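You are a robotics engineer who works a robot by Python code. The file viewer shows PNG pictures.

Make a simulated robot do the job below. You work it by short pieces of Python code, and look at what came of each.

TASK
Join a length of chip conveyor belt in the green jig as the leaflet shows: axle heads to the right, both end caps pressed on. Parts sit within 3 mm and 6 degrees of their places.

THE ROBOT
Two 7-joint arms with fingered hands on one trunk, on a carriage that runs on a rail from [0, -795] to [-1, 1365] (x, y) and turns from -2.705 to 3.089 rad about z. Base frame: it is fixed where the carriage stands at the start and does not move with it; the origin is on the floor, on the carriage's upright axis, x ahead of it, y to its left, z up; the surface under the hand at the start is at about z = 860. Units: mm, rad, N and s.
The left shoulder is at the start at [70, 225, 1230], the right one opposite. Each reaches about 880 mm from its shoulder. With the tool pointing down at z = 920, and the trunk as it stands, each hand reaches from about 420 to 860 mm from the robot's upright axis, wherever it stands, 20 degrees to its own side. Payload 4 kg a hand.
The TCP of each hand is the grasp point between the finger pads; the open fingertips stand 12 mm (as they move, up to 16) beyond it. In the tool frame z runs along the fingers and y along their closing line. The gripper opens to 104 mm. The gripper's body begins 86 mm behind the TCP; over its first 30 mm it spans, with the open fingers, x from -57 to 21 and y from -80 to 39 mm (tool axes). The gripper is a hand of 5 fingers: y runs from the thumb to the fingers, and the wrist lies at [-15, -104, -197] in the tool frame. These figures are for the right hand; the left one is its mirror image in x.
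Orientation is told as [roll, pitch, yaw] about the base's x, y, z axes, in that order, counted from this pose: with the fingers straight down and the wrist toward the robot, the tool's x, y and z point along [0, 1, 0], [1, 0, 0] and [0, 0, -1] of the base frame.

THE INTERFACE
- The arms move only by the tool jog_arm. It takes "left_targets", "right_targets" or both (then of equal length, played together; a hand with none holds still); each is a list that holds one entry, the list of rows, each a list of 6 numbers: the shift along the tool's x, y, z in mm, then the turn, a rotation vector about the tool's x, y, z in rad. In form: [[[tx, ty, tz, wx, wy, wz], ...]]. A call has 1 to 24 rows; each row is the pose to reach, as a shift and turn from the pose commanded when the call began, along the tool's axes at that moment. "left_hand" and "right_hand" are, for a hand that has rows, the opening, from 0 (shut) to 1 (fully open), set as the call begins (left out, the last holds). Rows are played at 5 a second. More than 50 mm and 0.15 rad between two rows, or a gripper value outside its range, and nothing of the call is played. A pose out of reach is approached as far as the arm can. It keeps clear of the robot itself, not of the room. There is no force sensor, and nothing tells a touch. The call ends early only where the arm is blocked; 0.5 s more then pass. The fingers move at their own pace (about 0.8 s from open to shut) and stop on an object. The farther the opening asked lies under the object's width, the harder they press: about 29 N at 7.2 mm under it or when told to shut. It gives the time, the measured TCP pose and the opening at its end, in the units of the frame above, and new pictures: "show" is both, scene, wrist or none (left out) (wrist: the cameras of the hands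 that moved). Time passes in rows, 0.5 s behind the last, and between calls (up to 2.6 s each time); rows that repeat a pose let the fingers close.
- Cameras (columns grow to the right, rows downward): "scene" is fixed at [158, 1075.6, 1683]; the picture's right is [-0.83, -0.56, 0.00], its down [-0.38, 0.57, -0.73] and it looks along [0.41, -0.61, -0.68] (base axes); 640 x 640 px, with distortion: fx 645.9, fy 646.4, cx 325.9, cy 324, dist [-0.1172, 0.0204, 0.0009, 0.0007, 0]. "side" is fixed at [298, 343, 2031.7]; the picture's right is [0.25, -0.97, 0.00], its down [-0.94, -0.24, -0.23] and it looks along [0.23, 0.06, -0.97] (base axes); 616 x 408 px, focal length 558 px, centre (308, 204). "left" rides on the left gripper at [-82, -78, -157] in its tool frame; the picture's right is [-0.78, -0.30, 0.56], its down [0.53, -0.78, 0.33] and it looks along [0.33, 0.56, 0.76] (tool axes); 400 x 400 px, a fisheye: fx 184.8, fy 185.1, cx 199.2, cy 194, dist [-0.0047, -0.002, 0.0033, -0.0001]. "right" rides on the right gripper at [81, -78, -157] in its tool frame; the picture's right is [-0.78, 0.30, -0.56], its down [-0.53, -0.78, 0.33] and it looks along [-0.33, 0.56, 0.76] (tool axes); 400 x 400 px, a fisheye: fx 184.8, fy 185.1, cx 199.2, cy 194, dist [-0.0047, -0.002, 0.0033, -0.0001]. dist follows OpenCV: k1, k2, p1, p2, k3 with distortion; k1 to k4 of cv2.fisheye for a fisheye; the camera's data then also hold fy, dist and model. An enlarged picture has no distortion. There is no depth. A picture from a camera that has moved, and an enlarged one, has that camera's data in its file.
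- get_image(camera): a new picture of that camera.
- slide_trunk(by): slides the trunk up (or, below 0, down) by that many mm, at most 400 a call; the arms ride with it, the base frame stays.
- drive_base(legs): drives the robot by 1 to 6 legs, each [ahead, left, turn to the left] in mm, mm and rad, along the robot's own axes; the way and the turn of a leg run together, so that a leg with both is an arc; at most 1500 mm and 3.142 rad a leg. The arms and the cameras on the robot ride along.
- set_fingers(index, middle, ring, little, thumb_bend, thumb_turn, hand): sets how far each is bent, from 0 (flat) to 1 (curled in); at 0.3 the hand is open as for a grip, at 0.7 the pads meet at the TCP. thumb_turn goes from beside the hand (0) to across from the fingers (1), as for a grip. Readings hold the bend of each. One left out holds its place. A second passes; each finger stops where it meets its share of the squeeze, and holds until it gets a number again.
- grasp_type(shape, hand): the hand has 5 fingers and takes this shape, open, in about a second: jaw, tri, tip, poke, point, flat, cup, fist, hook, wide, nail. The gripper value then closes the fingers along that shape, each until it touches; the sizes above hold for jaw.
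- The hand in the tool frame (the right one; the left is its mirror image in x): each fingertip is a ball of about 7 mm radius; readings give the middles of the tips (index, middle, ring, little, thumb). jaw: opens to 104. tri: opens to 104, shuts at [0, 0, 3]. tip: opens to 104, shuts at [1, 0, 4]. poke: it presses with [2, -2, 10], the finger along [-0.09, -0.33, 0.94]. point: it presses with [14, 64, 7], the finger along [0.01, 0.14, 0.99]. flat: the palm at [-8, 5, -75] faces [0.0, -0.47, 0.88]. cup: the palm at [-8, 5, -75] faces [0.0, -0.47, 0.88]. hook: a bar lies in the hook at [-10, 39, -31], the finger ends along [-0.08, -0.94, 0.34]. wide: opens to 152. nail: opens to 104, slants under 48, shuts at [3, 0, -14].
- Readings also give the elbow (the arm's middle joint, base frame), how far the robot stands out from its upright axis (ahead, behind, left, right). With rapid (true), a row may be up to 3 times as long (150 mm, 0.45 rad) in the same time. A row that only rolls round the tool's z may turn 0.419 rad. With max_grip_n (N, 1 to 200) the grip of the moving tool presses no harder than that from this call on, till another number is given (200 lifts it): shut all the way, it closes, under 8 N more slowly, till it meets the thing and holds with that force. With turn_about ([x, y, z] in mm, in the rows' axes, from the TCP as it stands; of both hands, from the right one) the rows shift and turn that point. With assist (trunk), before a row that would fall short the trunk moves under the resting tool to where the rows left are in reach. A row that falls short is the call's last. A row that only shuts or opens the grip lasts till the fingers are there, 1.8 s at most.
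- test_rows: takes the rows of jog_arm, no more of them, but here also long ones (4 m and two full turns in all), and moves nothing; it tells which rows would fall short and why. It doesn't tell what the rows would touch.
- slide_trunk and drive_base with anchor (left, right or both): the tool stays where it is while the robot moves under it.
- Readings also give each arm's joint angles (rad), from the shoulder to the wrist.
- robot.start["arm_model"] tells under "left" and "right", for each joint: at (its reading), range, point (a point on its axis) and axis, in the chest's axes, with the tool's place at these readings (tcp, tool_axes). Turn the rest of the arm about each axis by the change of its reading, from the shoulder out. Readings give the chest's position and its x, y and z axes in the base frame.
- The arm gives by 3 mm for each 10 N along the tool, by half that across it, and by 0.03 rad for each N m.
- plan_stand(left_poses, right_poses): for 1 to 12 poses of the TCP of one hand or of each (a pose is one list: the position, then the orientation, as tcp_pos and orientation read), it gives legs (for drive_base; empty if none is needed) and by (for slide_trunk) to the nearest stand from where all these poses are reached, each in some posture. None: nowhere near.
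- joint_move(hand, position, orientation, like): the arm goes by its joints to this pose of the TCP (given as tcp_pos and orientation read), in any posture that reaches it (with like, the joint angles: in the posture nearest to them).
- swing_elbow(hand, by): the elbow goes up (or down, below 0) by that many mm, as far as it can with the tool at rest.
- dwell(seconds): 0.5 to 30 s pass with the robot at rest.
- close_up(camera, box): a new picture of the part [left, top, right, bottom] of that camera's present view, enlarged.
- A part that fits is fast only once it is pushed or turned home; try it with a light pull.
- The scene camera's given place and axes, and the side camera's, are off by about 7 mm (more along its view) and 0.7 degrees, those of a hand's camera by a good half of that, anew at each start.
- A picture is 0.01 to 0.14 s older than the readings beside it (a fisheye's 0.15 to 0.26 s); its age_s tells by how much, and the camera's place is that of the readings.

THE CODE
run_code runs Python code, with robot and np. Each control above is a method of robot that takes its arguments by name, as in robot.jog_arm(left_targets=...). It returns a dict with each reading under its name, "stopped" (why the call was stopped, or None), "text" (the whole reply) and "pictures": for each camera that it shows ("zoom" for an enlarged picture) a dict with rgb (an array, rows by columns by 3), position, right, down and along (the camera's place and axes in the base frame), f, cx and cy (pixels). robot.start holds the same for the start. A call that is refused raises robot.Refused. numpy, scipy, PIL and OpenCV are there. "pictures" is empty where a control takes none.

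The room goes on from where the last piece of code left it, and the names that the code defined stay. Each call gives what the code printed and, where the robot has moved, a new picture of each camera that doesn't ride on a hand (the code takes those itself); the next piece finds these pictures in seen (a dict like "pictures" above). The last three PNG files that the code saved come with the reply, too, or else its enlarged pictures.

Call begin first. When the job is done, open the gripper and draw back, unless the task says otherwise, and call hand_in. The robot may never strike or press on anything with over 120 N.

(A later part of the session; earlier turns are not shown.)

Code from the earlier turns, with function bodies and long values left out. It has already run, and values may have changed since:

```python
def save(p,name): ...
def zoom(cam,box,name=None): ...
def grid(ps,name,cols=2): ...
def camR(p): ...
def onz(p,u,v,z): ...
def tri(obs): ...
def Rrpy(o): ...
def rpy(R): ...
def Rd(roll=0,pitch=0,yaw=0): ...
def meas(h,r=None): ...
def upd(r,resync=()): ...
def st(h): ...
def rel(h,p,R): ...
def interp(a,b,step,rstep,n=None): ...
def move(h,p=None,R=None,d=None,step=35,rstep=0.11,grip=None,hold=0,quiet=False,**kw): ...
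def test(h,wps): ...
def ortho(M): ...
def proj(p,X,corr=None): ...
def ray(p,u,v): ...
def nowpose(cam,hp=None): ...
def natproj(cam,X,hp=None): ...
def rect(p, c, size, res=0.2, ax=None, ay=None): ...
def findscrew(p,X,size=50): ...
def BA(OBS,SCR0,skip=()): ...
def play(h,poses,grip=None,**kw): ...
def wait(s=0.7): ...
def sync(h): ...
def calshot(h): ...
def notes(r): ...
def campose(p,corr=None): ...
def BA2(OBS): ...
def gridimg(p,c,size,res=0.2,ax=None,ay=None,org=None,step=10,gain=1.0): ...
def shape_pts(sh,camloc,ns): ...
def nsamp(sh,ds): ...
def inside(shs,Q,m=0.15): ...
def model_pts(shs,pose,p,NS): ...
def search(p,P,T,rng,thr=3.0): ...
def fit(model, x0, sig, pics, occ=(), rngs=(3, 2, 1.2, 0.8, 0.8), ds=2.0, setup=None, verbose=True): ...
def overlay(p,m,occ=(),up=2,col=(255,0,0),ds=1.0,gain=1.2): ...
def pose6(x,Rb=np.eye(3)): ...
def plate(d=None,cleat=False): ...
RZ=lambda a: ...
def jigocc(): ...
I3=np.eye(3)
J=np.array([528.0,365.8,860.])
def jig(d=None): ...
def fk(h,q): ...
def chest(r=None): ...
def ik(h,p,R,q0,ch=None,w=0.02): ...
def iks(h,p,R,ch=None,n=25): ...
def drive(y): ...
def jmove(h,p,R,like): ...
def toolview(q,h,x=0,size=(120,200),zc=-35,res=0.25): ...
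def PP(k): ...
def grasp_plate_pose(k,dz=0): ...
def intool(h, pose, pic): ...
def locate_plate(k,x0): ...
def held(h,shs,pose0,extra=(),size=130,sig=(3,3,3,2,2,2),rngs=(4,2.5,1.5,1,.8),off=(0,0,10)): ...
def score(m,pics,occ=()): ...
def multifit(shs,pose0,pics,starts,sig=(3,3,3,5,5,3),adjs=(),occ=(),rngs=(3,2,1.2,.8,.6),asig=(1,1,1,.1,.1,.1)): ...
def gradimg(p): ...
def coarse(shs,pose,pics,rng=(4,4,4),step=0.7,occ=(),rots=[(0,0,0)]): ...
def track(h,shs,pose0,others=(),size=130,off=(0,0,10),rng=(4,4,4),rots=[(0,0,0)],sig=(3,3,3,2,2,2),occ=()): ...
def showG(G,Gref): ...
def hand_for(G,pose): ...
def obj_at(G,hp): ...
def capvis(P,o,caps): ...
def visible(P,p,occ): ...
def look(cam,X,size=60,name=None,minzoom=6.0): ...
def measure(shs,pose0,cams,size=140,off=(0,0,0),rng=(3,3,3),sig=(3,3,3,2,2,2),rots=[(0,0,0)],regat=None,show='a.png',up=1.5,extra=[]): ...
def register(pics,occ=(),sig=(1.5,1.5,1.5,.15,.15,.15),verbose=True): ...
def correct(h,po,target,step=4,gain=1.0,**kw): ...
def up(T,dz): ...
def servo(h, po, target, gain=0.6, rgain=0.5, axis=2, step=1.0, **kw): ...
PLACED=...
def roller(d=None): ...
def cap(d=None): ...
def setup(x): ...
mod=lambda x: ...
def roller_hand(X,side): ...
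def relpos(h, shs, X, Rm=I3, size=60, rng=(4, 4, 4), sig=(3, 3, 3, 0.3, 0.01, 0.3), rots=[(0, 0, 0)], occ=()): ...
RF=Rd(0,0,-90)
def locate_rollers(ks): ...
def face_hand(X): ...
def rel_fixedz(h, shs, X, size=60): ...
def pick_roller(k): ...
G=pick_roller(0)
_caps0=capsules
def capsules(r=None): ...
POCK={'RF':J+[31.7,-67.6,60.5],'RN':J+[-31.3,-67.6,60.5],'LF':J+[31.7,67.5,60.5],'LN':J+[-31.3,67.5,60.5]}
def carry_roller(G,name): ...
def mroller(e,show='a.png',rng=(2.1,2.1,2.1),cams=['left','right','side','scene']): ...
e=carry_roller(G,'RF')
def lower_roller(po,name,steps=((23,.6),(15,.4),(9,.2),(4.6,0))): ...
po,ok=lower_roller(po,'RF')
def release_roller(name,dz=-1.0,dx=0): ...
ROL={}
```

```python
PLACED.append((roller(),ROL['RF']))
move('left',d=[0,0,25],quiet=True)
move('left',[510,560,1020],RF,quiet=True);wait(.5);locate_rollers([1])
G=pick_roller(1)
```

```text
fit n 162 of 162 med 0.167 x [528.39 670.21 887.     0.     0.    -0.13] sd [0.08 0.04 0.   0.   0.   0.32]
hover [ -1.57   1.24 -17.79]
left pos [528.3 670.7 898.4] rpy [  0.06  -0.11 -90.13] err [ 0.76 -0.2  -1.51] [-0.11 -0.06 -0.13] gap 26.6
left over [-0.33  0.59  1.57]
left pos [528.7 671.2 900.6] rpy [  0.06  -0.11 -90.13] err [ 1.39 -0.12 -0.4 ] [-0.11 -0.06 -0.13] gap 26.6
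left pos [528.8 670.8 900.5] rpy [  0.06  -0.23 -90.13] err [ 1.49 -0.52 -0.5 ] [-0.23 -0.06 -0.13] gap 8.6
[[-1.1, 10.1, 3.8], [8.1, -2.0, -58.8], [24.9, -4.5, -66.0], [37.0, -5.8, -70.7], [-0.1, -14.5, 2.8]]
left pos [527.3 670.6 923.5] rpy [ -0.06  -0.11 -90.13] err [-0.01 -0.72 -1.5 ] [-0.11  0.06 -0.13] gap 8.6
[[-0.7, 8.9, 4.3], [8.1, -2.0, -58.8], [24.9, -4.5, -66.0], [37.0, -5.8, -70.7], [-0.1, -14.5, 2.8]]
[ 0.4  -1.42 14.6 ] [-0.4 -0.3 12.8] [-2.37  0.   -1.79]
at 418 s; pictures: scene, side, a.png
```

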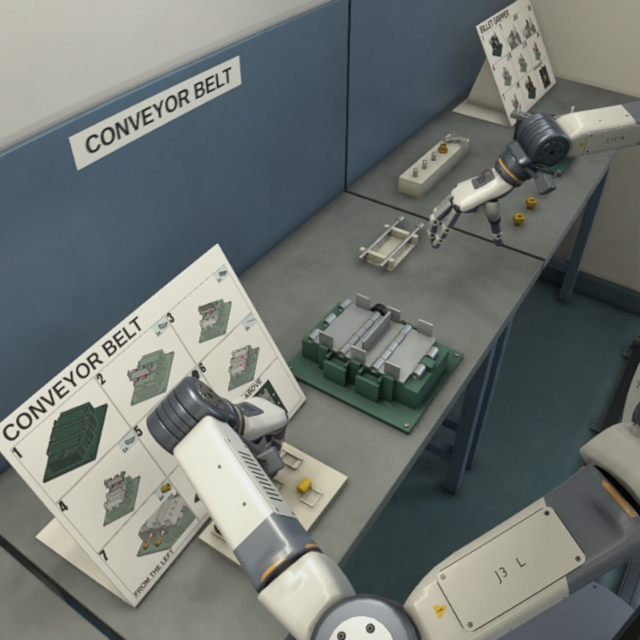

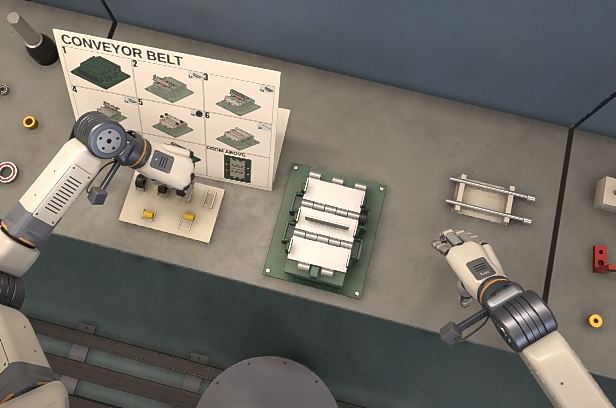

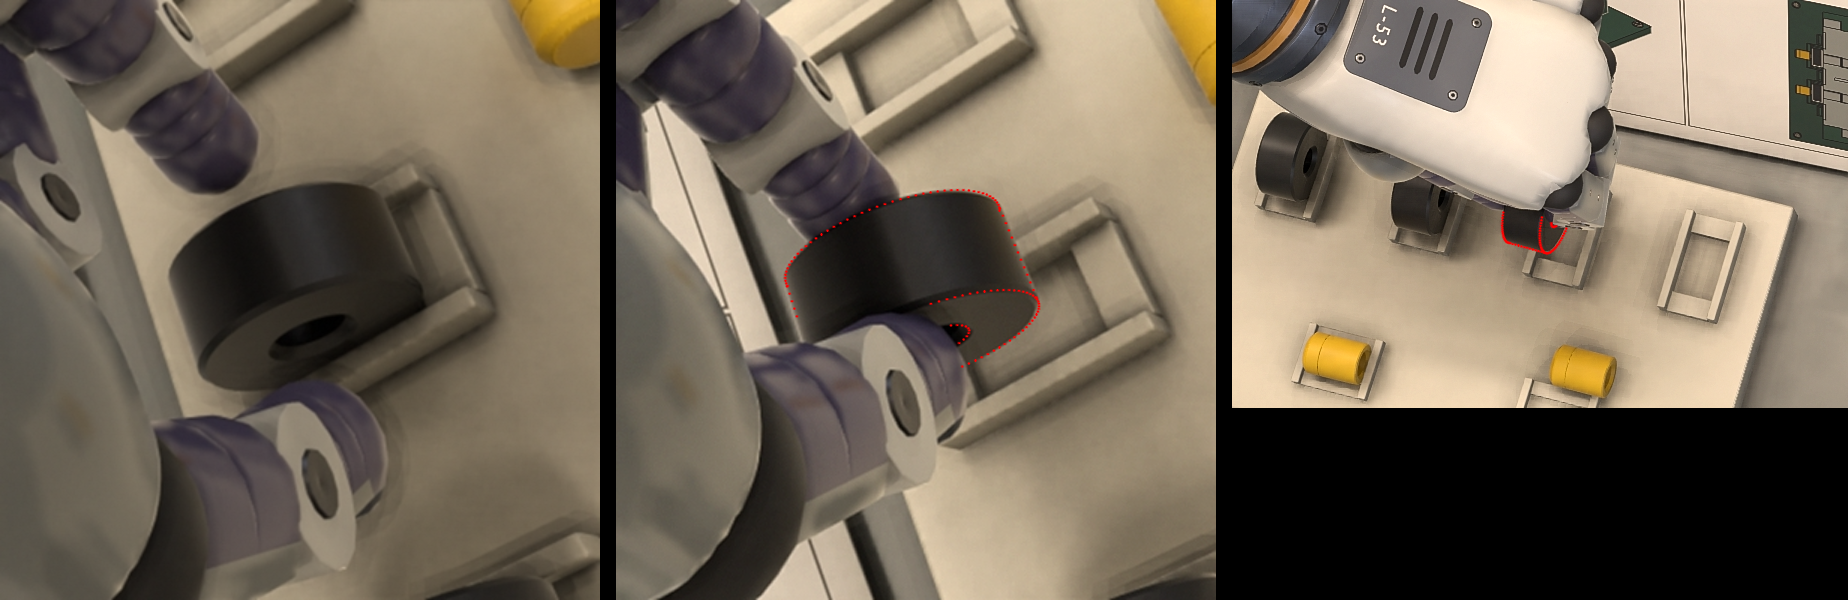

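```python
e=carry_roller(G,'RN')
po,V=mroller(e,rng=(3,3,3))
po,ok=lower_roller(po,'RN',steps=((23,.6),(15,.4),(9,.2),(3.8,0)))
```

```text
left pos [498.  296.7 964.5] rpy [  0.06  -0.11 -90.13] err [ 1.7  -0.08 -0.6 ] [-0.11 -0.06 -0.13] gap 9.5
  left adj [-0.34 -2.84  1.09  0.08  0.04 -0.07  0.58]
  right adj [-0.86  0.78  0.13 -0.04 -0.04 -0.04  0.35]
  pose rel J [-31.86 -67.62  91.07] rot [-1.07 -0.08 -1.41] score [np.float64(0.66), np.float64(0.44), np.float64(0.59), np.float64(0.54)]
  left adj [-1.22 -0.7  -0.06  0.24 -0.35 -0.21  0.39]
  right adj [-1.01  0.64 -0.06 -0.01 -0.07 -0.05  0.37]
  pose rel J [-32.1  -67.11  83.17] rot [ 1.47 -0.    0.18] score [np.float64(0.34), np.float64(0.46), np.float64(0.43), np.float64(0.62)]
  left adj [-2.45 -0.47 -0.87  0.2  -0.27 -0.23  0.39]
  right adj [-0.98  0.7  -0.12 -0.01 -0.07 -0.04  0.36]
  pose rel J [-31.6  -67.29  75.77] rot [ 1.82  0.   -0.84] score [np.float64(0.34), np.float64(0.43), np.float64(0.64), np.float64(0.51)]
  left adj [-0.76 -1.46  0.24  0.15 -0.16 -0.15  0.43]
  right adj [-0.49  1.24  0.76 -0.14  0.02 -0.02  0.37]
  pose rel J [-31.98 -66.6   69.59] rot [ 0.86 -0.    1.49] score [np.float64(0.58), np.float64(0.44), np.float64(0.47), np.float64(0.53)]
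  left adj [-0.8  -1.51 -0.39  0.19 -0.27 -0.11  0.42]
  right adj [-0.84  1.57  0.02 -0.09 -0.05 -0.04  0.38]
  pose rel J [-31.84 -67.06  66.3 ] rot [-0.02  0.    1.93] score [np.float64(0.67), np.float64(0.41), np.float64(0.52), np.float64(0.51)]
at 434 s; pictures: scene, side, a.png
```

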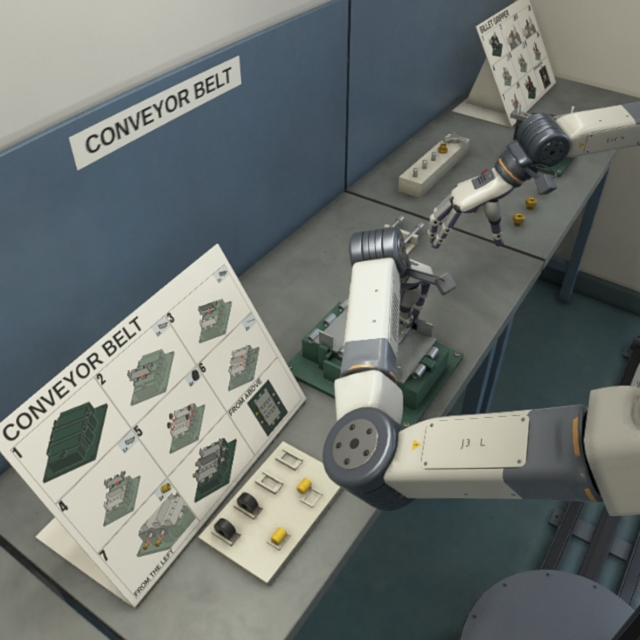

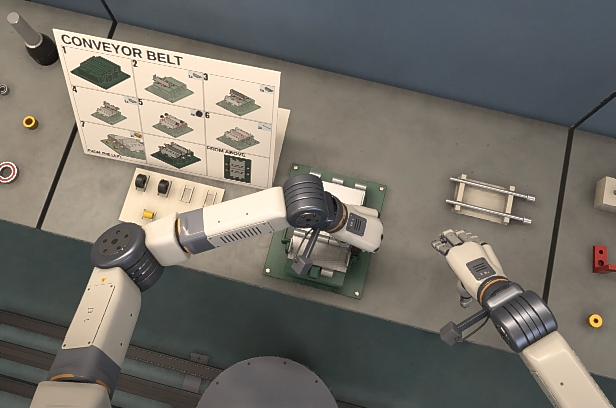

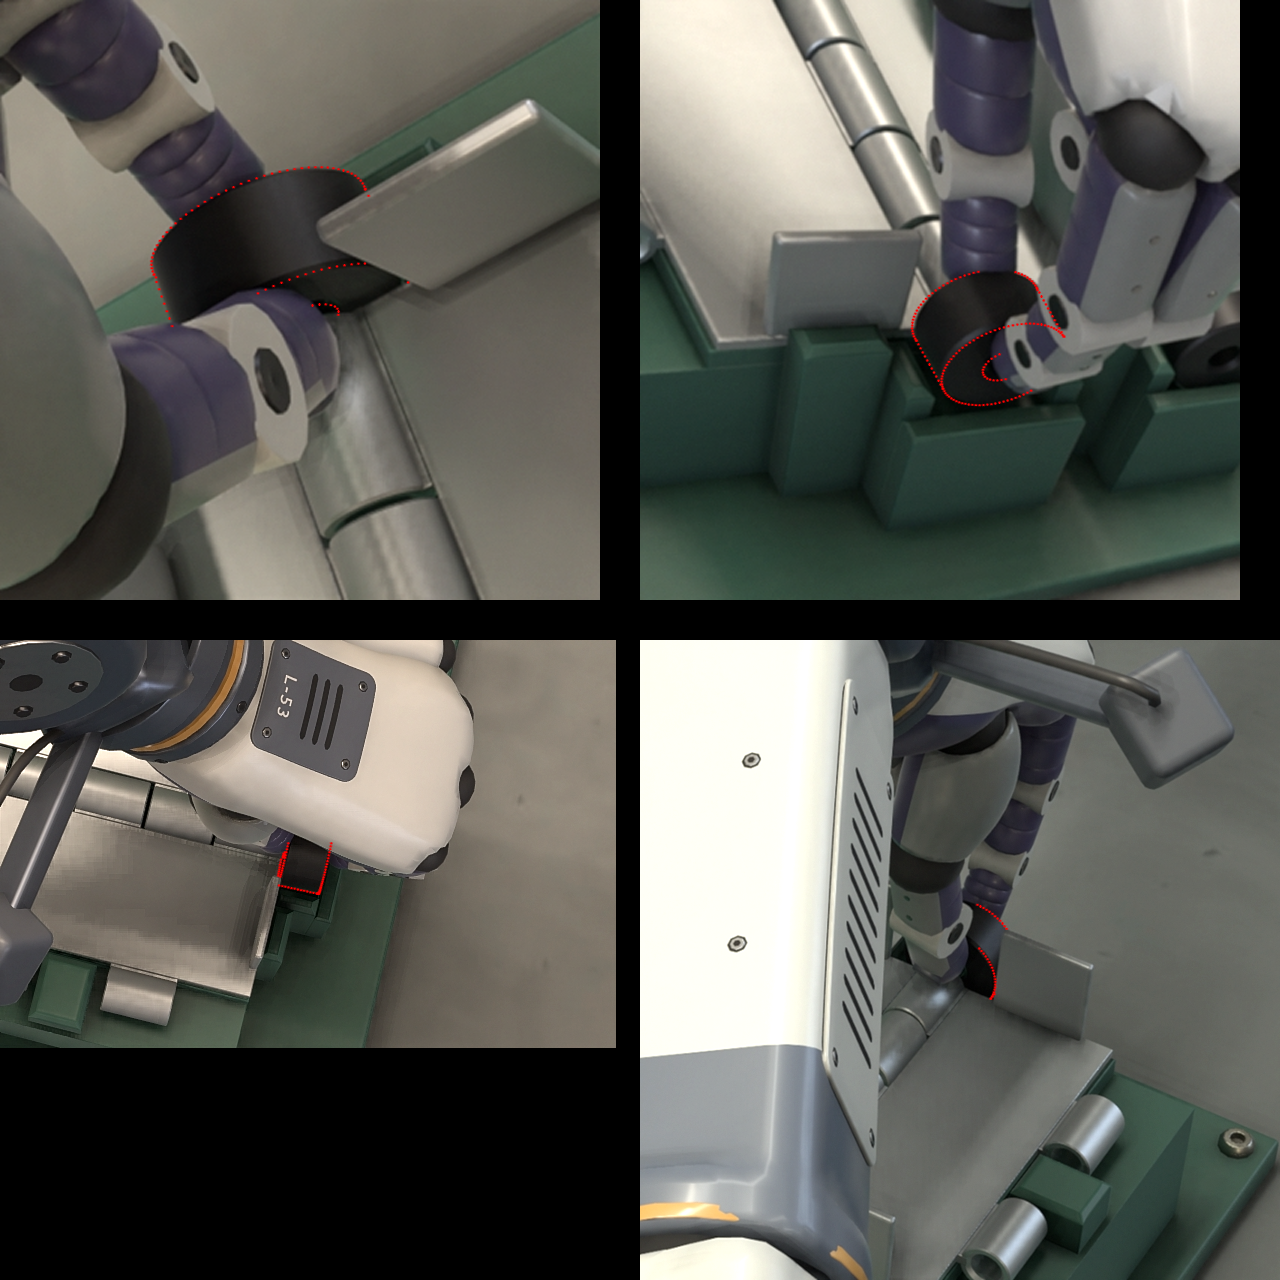

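```python
move('left',d=[0.3,-0.8,0.5],step=1);wait(.8)
po,V=mroller(po,show=None)
ROL['RN']=release_roller('RN',-0.3,0)
```

```text
left pos [498.2 295.7 938.4] rpy [ -0.34  -1.38 -89.67] err [ 0.43  0.84 -0.47] [0.16 0.28 0.03] gap 9.5
  left adj [-0.71 -1.64 -0.3   0.21 -0.24 -0.1   0.42]
  right adj [-0.35  1.24  0.28 -0.09  0.01 -0.    0.4 ]
  pose rel J [-32.06 -66.91  66.29] rot [ 1.32 -0.02  1.54] score [np.float64(0.62), np.float64(0.4), np.float64(0.51), np.float64(0.69)]
left pos [497.5 294.7 999.8] rpy [ -0.23  -1.38 -89.67] err [-0.27 -0.16 -0.77] [0.16 0.16 0.04] gap 21.9
  left adj [-0.33 -1.87  0.05  0.06 -0.01 -0.    0.53]
  right adj [-1.05  1.54  0.34 -0.13 -0.06 -0.09  0.41]
  pose rel J [-31.38 -67.38  60.66] rot [1.74 0.   0.14] score [np.float64(0.61), np.float64(0.39), np.float64(0.44), np.float64(0.23)]
at 442 s; pictures: scene, side, a.png
```

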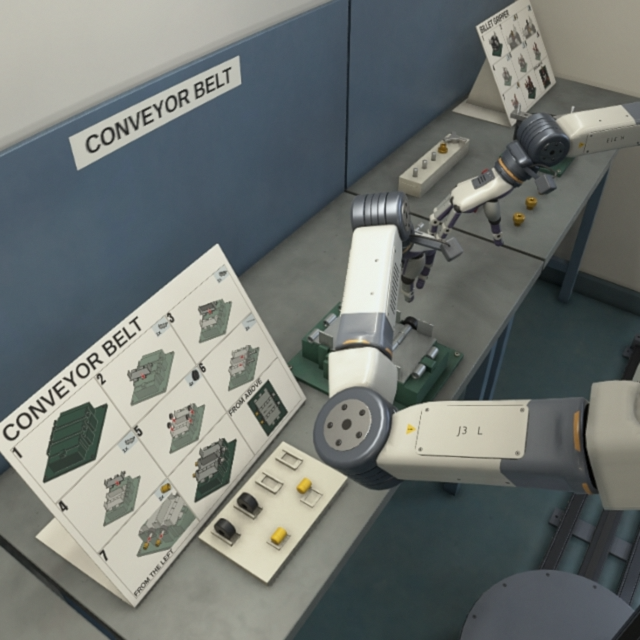

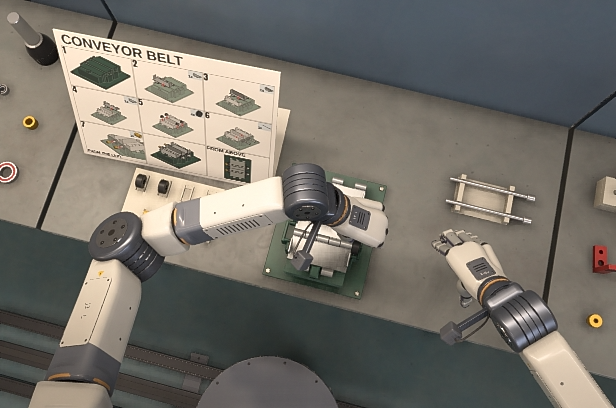

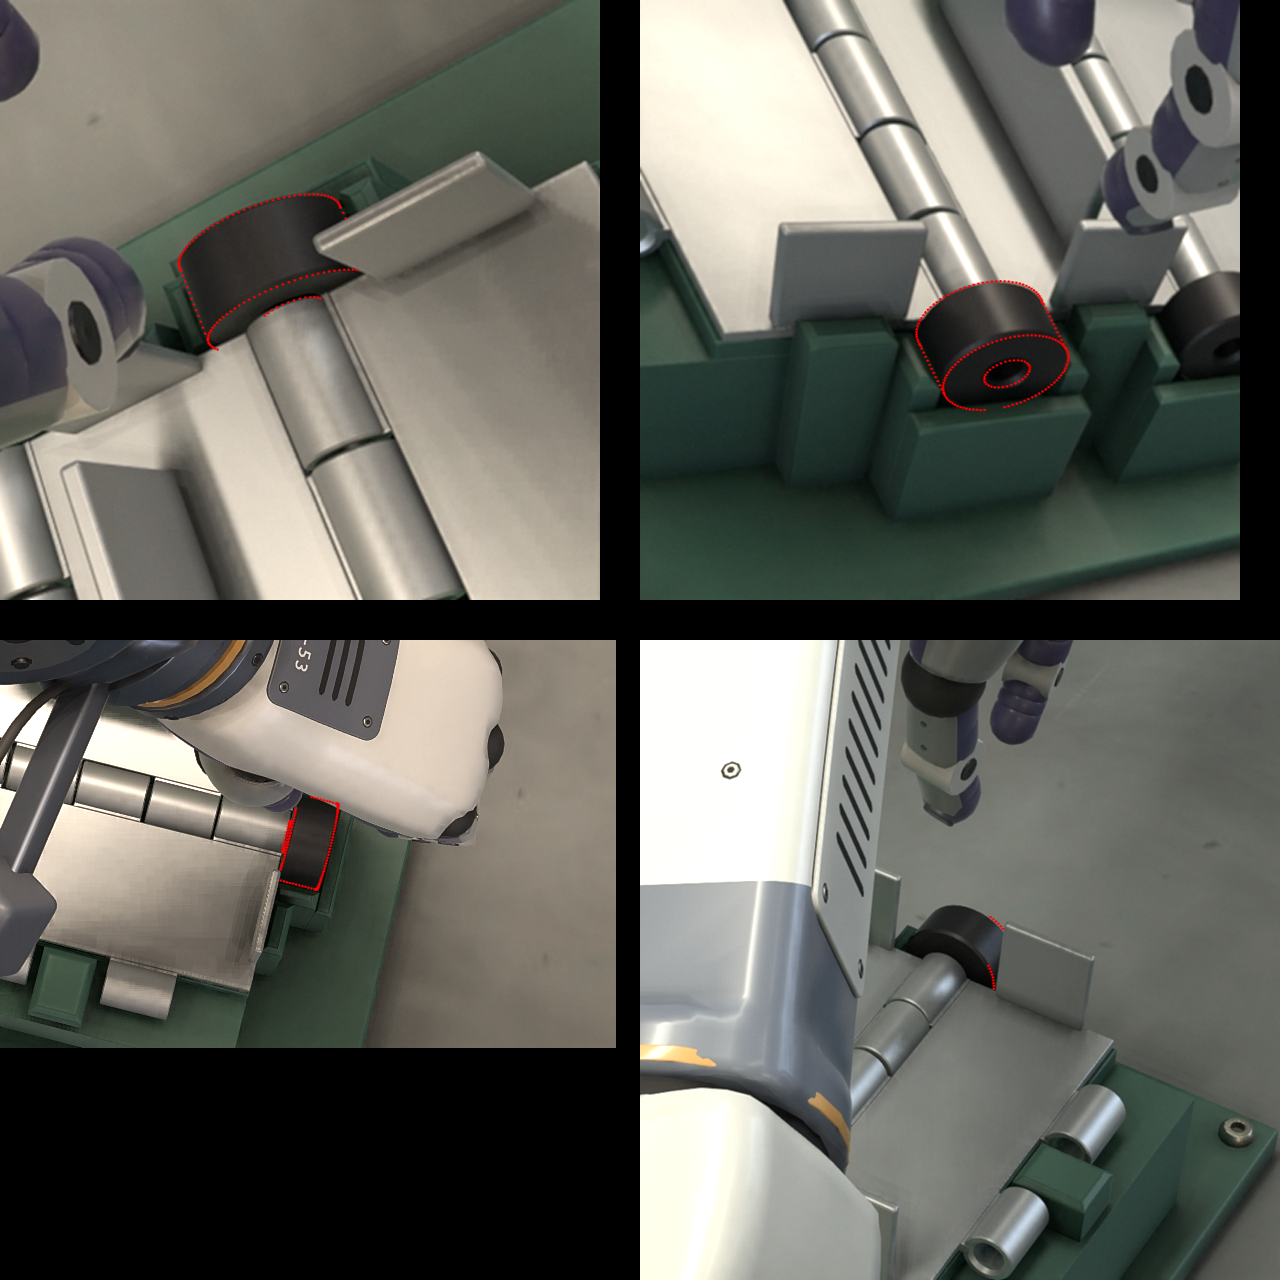

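```python
PLACED.append((roller(),ROL['RN']))
move('left',d=[0,0,25],quiet=True)
move('left',[510,560,1020],RF,quiet=True);wait(.5);locate_rollers([2])
G=pick_roller(2)
```

```text
fit n 168 of 169 med 0.133 x [528.29 720.09 887.     0.     0.    -0.13] sd [0.07 0.05 0.   0.   0.   0.34]
hover [ -1.61   2.9  -16.  ]
left pos [529.4 723.  899.2] rpy [  0.11   0.11 -90.01] err [ 2.   0.9 -1.6] [ 0.11 -0.11 -0.01] gap 26.1
left over [-0.38 -0.99 -0.17]
left pos [529.5 722.7 899.3] rpy [  0.23   0.11 -90.01] err [ 2.1  0.6 -1.5] [ 0.11 -0.23 -0.01] gap 9.0
[[-1.3, 10.9, 3.8], [8.8, -1.7, -58.6], [25.3, -3.6, -66.2], [36.2, -5.4, -69.7], [0.8, -14.0, 2.5]]
left pos [529.5 722.8 925.4] rpy [  0.11   0.11 -89.9 ] err [2.1 0.7 0.6] [ 0.11 -0.11  0.1 ] gap 9.0
[[-1.2, 9.5, 4.5], [8.8, -1.7, -58.6], [25.3, -3.6, -66.2], [36.2, -5.4, -69.7], [0.8, -14.0, 2.5]]
[ 0.14 -0.77 13.86] [-0.4 -0.3 12.8] [-2.86 -0.   -0.83]
at 458 s; pictures: scene, side, a.png
```

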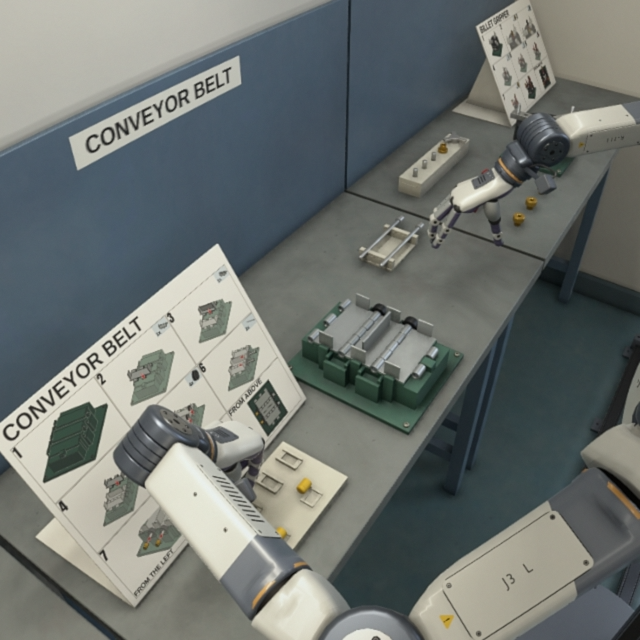

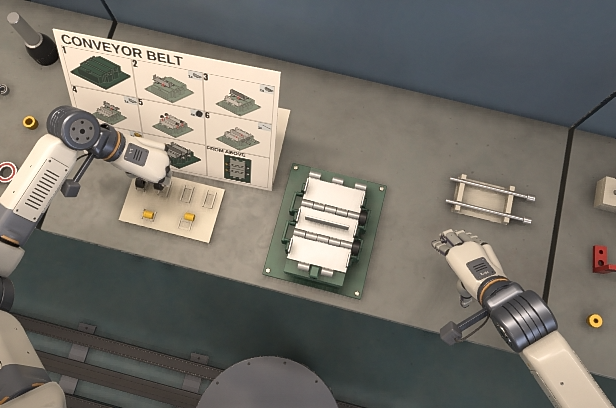

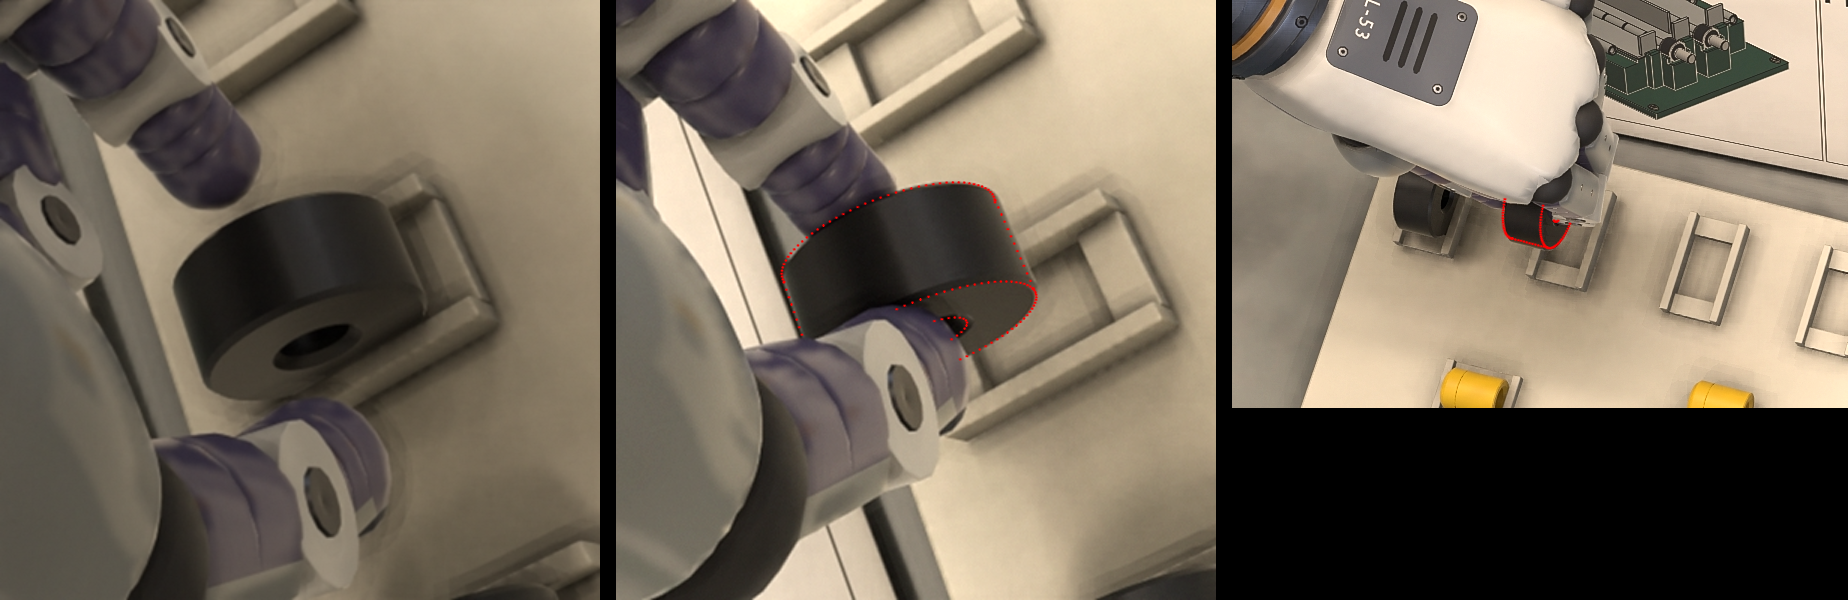

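```python
e=carry_roller(G,'LF')
move('right',[480,200,1010],Rd(0,0,40));wait(.8)
po,V=mroller(e,rng=(3,3,3))
po,ok=lower_roller(po,'LF',steps=((23,.6),(15,.4),(10,.2),(6,0)))
```

```text
left pos [561.2 432.1 963.8] rpy [  0.11   0.11 -90.01] err [ 1.64 -0.43 -0.56] [ 0.11 -0.11 -0.01] gap 9.1
right pos [ 480.4  200.5 1008.4] rpy [-0.29  0.17 39.88] err [ 0.4  0.5 -1.6] [-0.33 -0.05 -0.12] gap 103.6
  left adj [-0.46 -0.25 -1.84 -0.22  0.09 -0.06  0.48]
  right adj [-1.15  1.7  -0.67 -0.09  0.   -0.01  0.54]
  pose rel J [32.03 68.07 90.58] rot [-0.45 -0.16  1.52] score [np.float64(0.24), np.float64(0.53), np.float64(0.58), 0.0]
  left adj [-1.19 -1.78  0.09 -0.01 -0.04 -0.11  0.57]
  right adj [-1.08  1.26 -0.61 -0.09  0.03 -0.01  0.52]
  pose rel J [31.3  67.75 83.8 ] rot [0.08 0.   2.16] score [np.float64(0.44), np.float64(0.41), np.float64(0.4), 0.0]
  left adj [-1.15 -0.5  -0.64  0.07 -0.05 -0.14  0.56]
  right adj [-1.37  1.43 -0.76 -0.08 -0.   -0.02  0.53]
  pose rel J [30.63 68.2  74.67] rot [-0.5   0.   -1.54] score [np.float64(0.46), np.float64(0.38), np.float64(0.46), 0.0]
  left adj [-0.82 -2.2  -0.22  0.03 -0.11 -0.08  0.61]
  right adj [-1.09  1.38 -0.61 -0.09  0.02 -0.    0.56]
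  pose rel J [32.39 67.99 71.17] rot [0.45 0.   0.1 ] score [np.float64(0.42), np.float64(0.35), np.float64(0.39), 0.0]
  left adj [-0.75 -2.12  0.24  0.12 -0.07 -0.03  0.59]
  right adj [-1.25  1.32 -0.67 -0.07  0.01 -0.01  0.53]
  pose rel J [31.68 68.19 66.64] rot [ 1.    0.   -0.38] score [np.float64(0.49), np.float64(0.18), np.float64(0.38), 0.0]
at 474 s; pictures: scene, side, a.png
```

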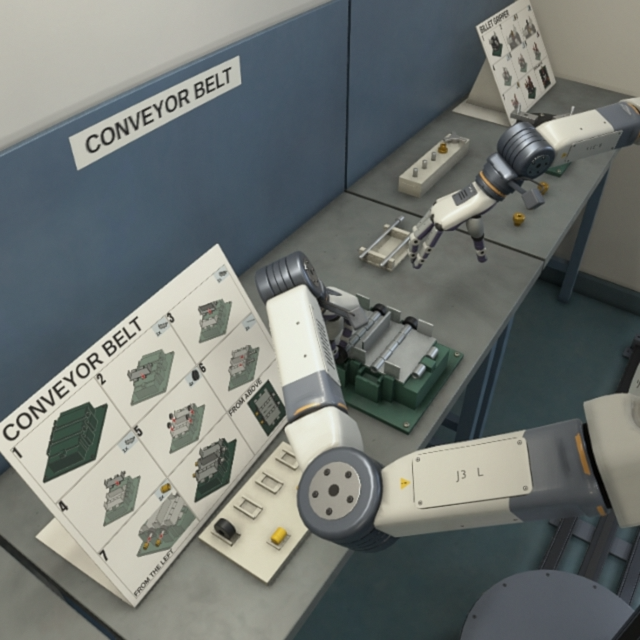

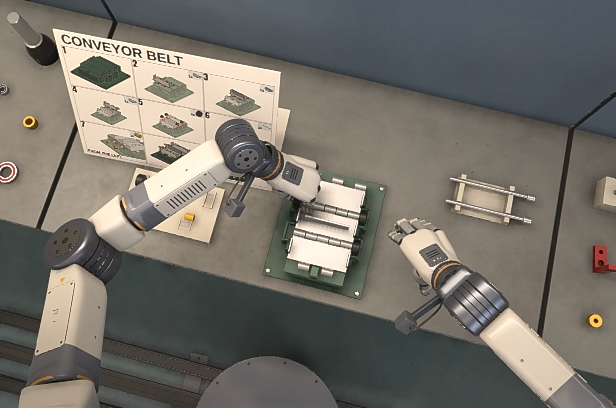

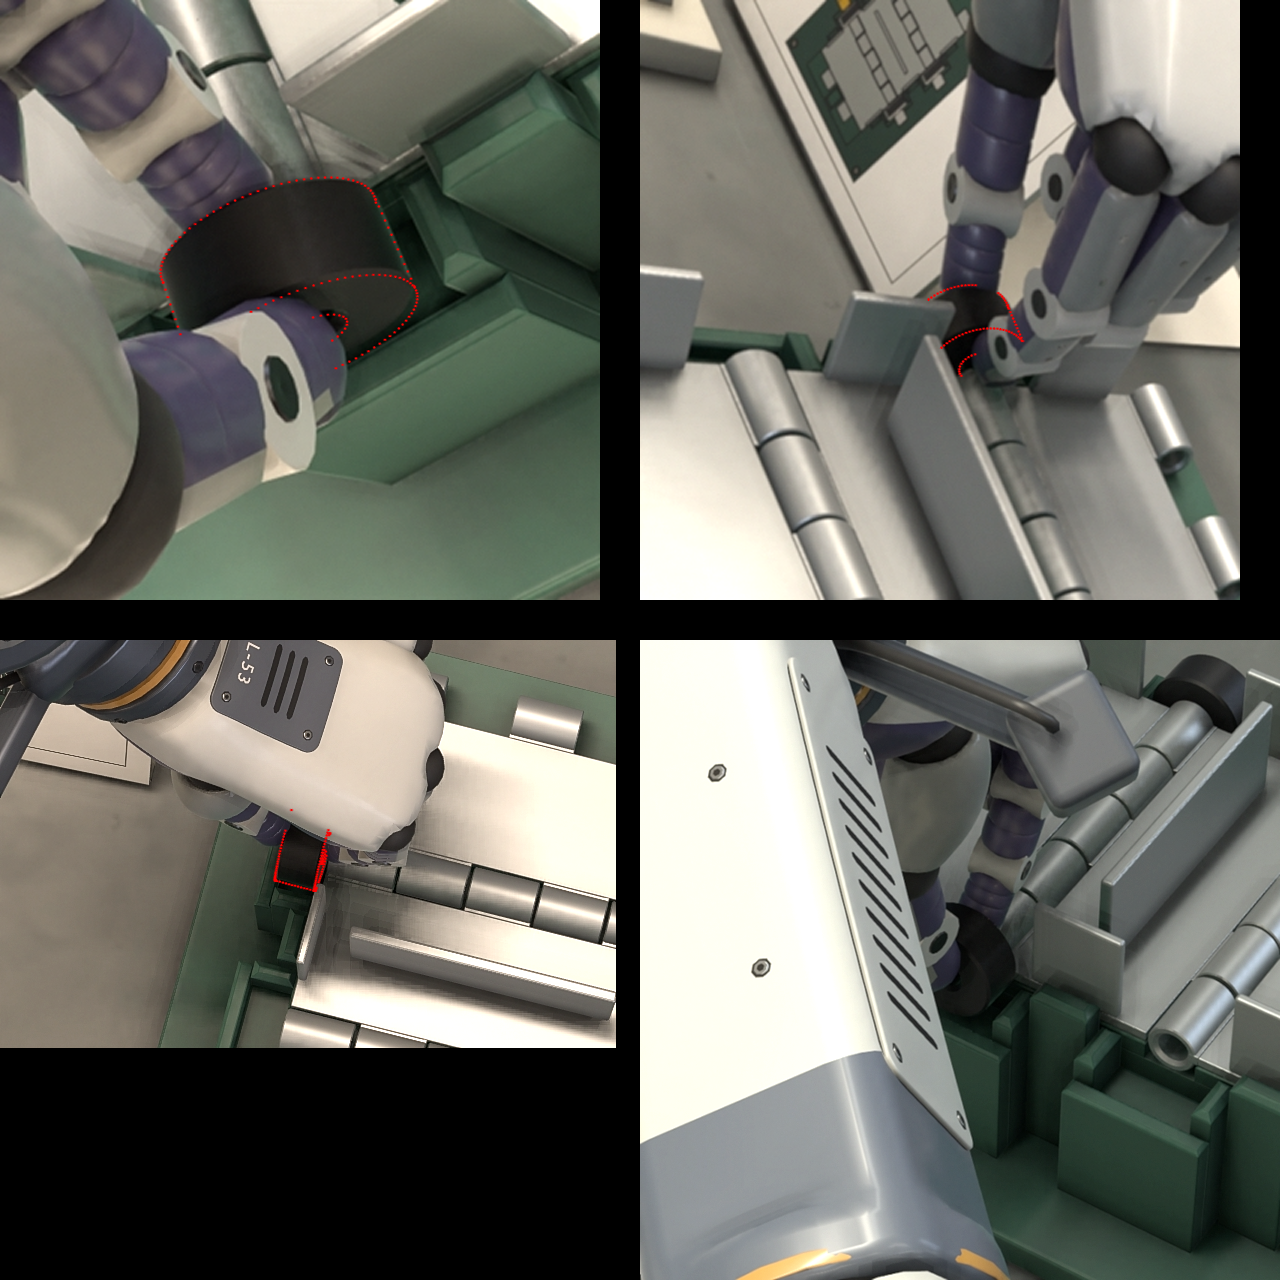

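```python
move('left',d=[0,-0.6,0],step=1,quiet=True)
ROL['LF']=release_roller('LF',-0.7,0)
```

```text
left pos [560.2 432.7 999.8] rpy [ -0.06   0.17 -91.21] err [ 0.42  1.21 -1.64] [-0.04 -0.02 -0.09] gap 22.6
  left adj [ 1.62 -0.34 -0.   -0.16  0.22 -0.09  0.55]
  right adj [-1.01  1.4  -0.43 -0.11  0.04 -0.    0.54]
  pose rel J [34.02 68.14 58.47] rot [-0.58  0.    0.19] score [np.float64(0.4), np.float64(0.3), np.float64(0.5), 0.0]
at 482 s; pictures: scene, side, a.png
```

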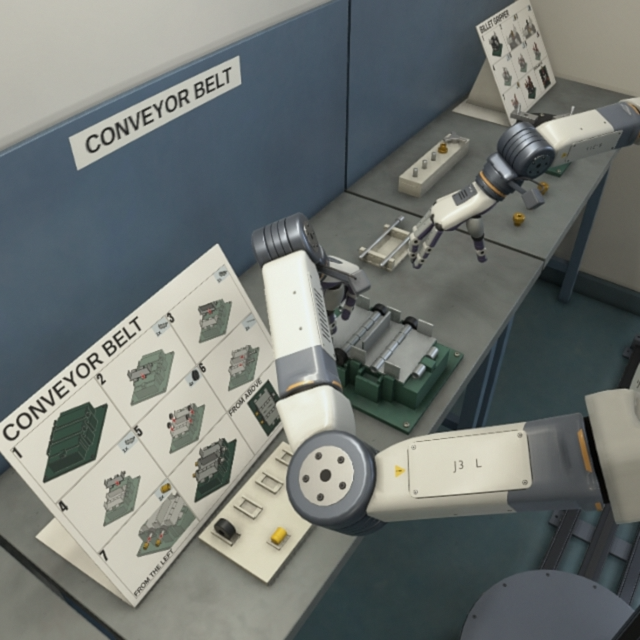

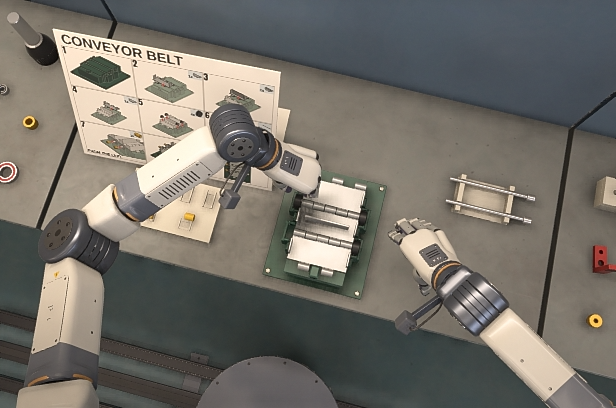

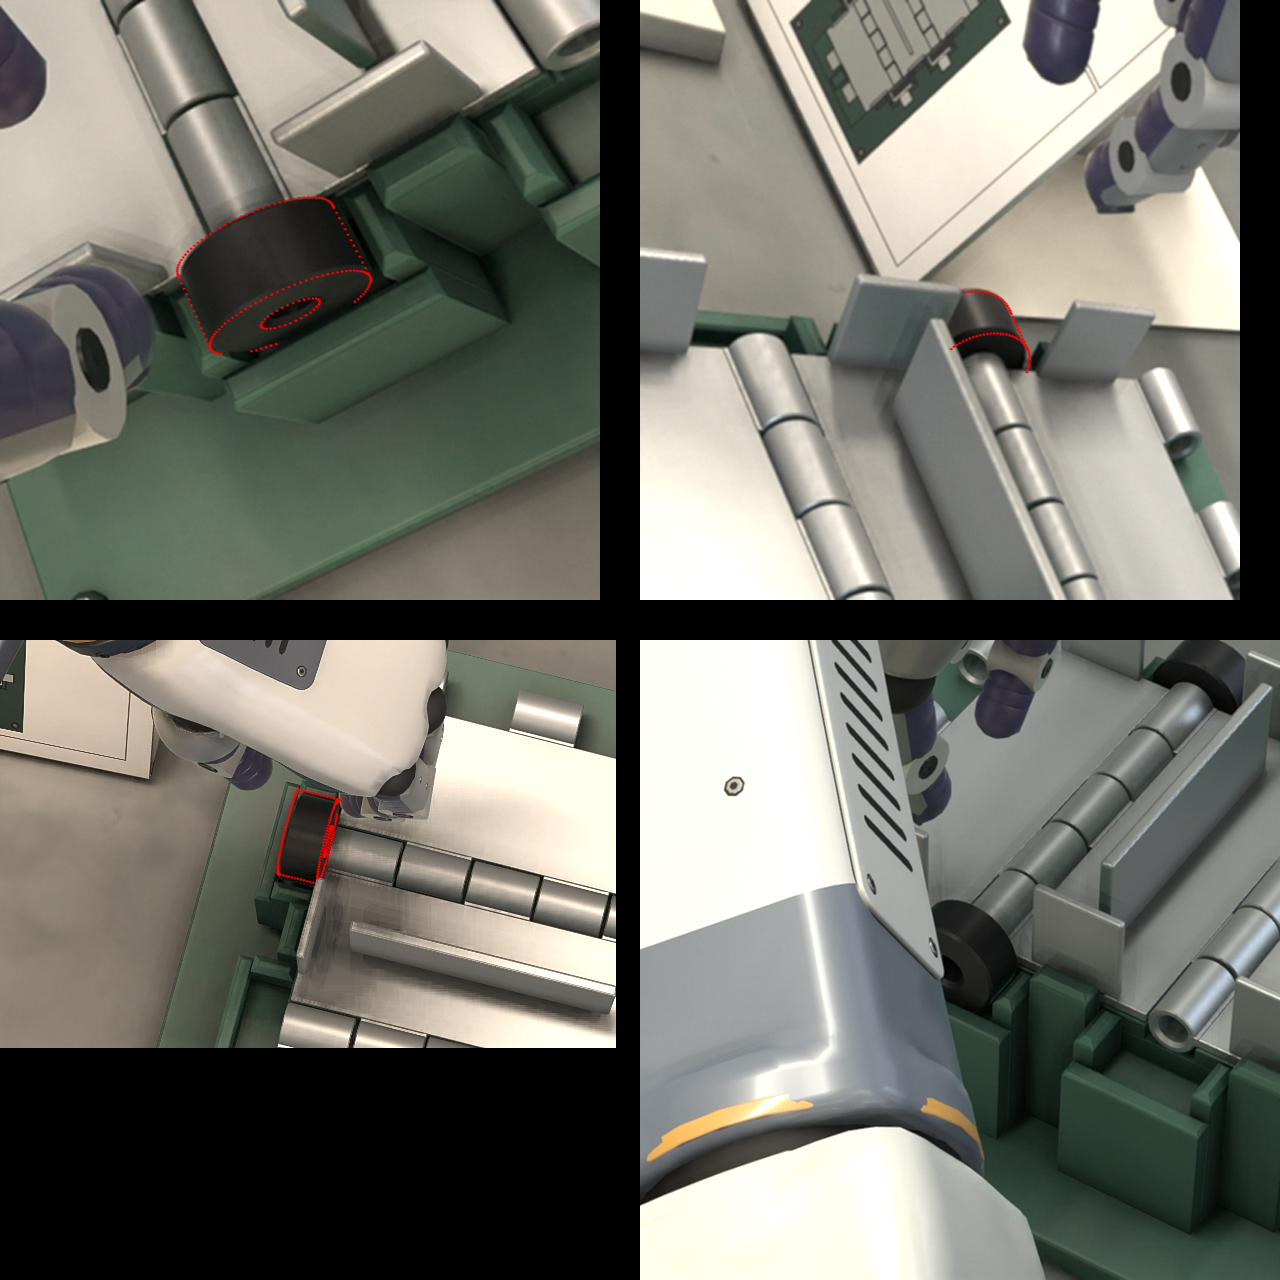

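```python
ROL['LF']=(POCK['LF'],I3);PLACED.append((roller(),ROL['LF']))
move('left',d=[-20,0,25],quiet=True)
move('left',[500,600,1020],RF,quiet=True);wait(.5);locate_rollers([3])
G=pick_roller(3)
```

```text
fit n 108 of 110 med 0.085 x [528.55 770.11 887.     0.     0.     0.05] sd [0.1  0.06 0.   0.   0.   0.49]
hover [ -1.62   1.07 -16.39]
left pos [528.1 771.  898.9] rpy [  0.11   0.   -90.24] err [ 0.44  0.33 -1.7 ] [-0.   -0.11 -0.24] gap 27.3
left over [0.01 0.18 0.  ]
left pos [528.4 769.6 900. ] rpy [  0.23   0.   -90.24] err [ 0.74 -1.07 -0.6 ] [-0.   -0.23 -0.24] gap 7.5
[[-1.1, 8.9, 5.3], [7.7, -1.9, -59.3], [24.9, -3.6, -64.6], [37.3, -5.5, -69.8], [-0.8, -15.4, 2.6]]
left pos [528.3 772.6 924.8] rpy [  0.23   0.   -90.24] err [0.64 1.93 0.2 ] [-0.   -0.23 -0.24] gap 9.1
[[-2.4, 9.4, 4.1], [7.7, -1.9, -59.3], [24.9, -3.6, -64.6], [37.3, -5.5, -69.8], [-1.8, -15.1, 2.8]]
[-1.42 -2.37 13.08] [-0.4 -0.3 12.8] [-1.53 -0.   -0.57]
at 497 s; pictures: scene, side, a.png
```

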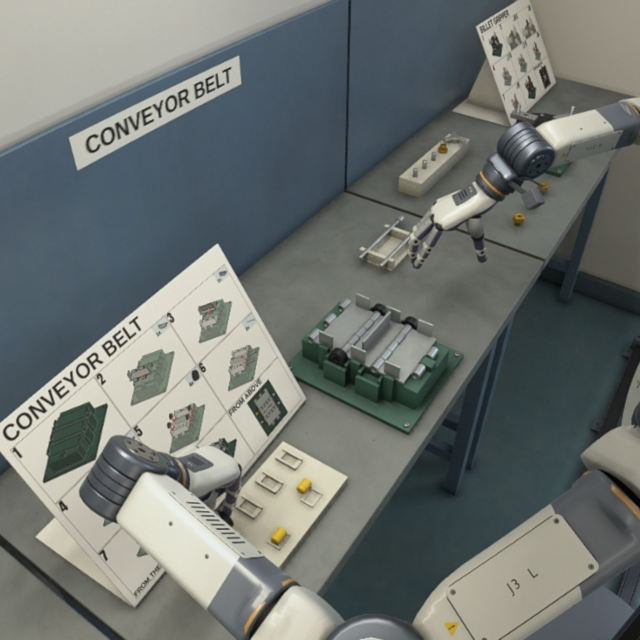

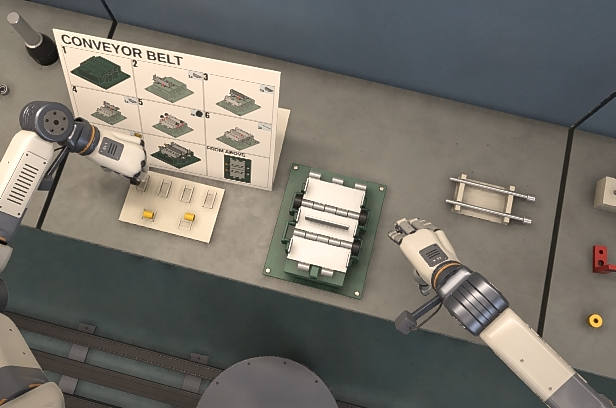

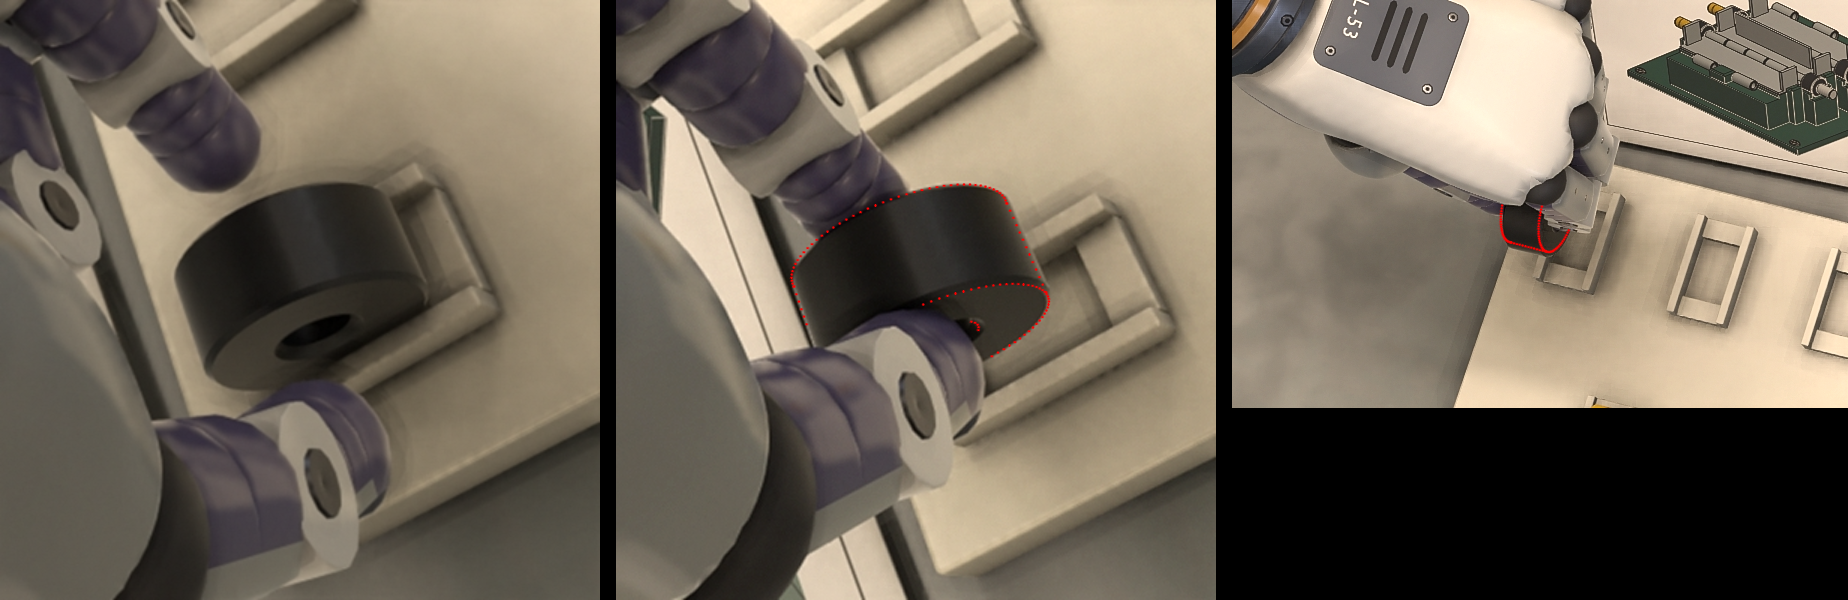

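```python
move('left',d=[-15,0,10],step=10,quiet=True)
e=carry_roller(G,'LN')
po,V=mroller(e,rng=(3,3,3))
po,ok=lower_roller(po,'LN',steps=((23,.6),(15,.3),(10,0),(6.5,0)))
```

```text
left pos [498.8 431.9 962.3] rpy [  0.06   0.11 -90.24] err [ 0.68  0.97 -1.28] [ 0.11 -0.06 -0.24] gap 8.1
  left adj [ 0.12 -0.55 -0.66 -0.19  0.01 -0.01  0.6 ]
  right adj [-1.35  1.41 -0.83 -0.07 -0.01 -0.05  0.52]
  pose rel J [-29.85  67.75  89.45] rot [ 1.11 -0.01  1.76] score [np.float64(0.5), np.float64(0.39), np.float64(0.66), np.float64(0.64)]
  left adj [-0.56 -1.32 -0.65  0.14  0.04 -0.08  0.6 ]
  right adj [-1.35  1.43 -0.78 -0.09 -0.01 -0.05  0.52]
  pose rel J [-30.75  68.    84.47] rot [1.5  0.   0.96] score [np.float64(0.43), np.float64(0.46), np.float64(0.59), np.float64(0.62)]
  left adj [-0.07 -1.56  0.77  0.19  0.   -0.02  0.64]
  right adj [-1.24  1.47 -0.66 -0.11  0.01 -0.03  0.49]
  pose rel J [-31.1   68.35  75.87] rot [ 1.25  0.   -1.05] score [np.float64(0.56), np.float64(0.45), np.float64(0.56), np.float64(0.62)]
  left adj [ 0.14 -1.85 -0.85  0.09  0.03 -0.07  0.63]
  right adj [-1.19  1.49 -0.58 -0.11  0.02 -0.03  0.52]
  pose rel J [-32.08  67.58  70.14] rot [ 0.96  0.   -0.91] score [np.float64(0.53), np.float64(0.48), np.float64(0.5), np.float64(0.61)]
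  left adj [-0.26 -1.61  0.47  0.17 -0.01 -0.07  0.68]
  right adj [-1.18  1.48 -0.57 -0.11  0.02 -0.03  0.5 ]
  pose rel J [-30.91  67.99  67.1 ] rot [ 0.55  0.   -0.62] score [np.float64(0.52), np.float64(0.38), np.float64(0.45), np.float64(0.59)]
at 513 s; pictures: scene, side, a.png
```

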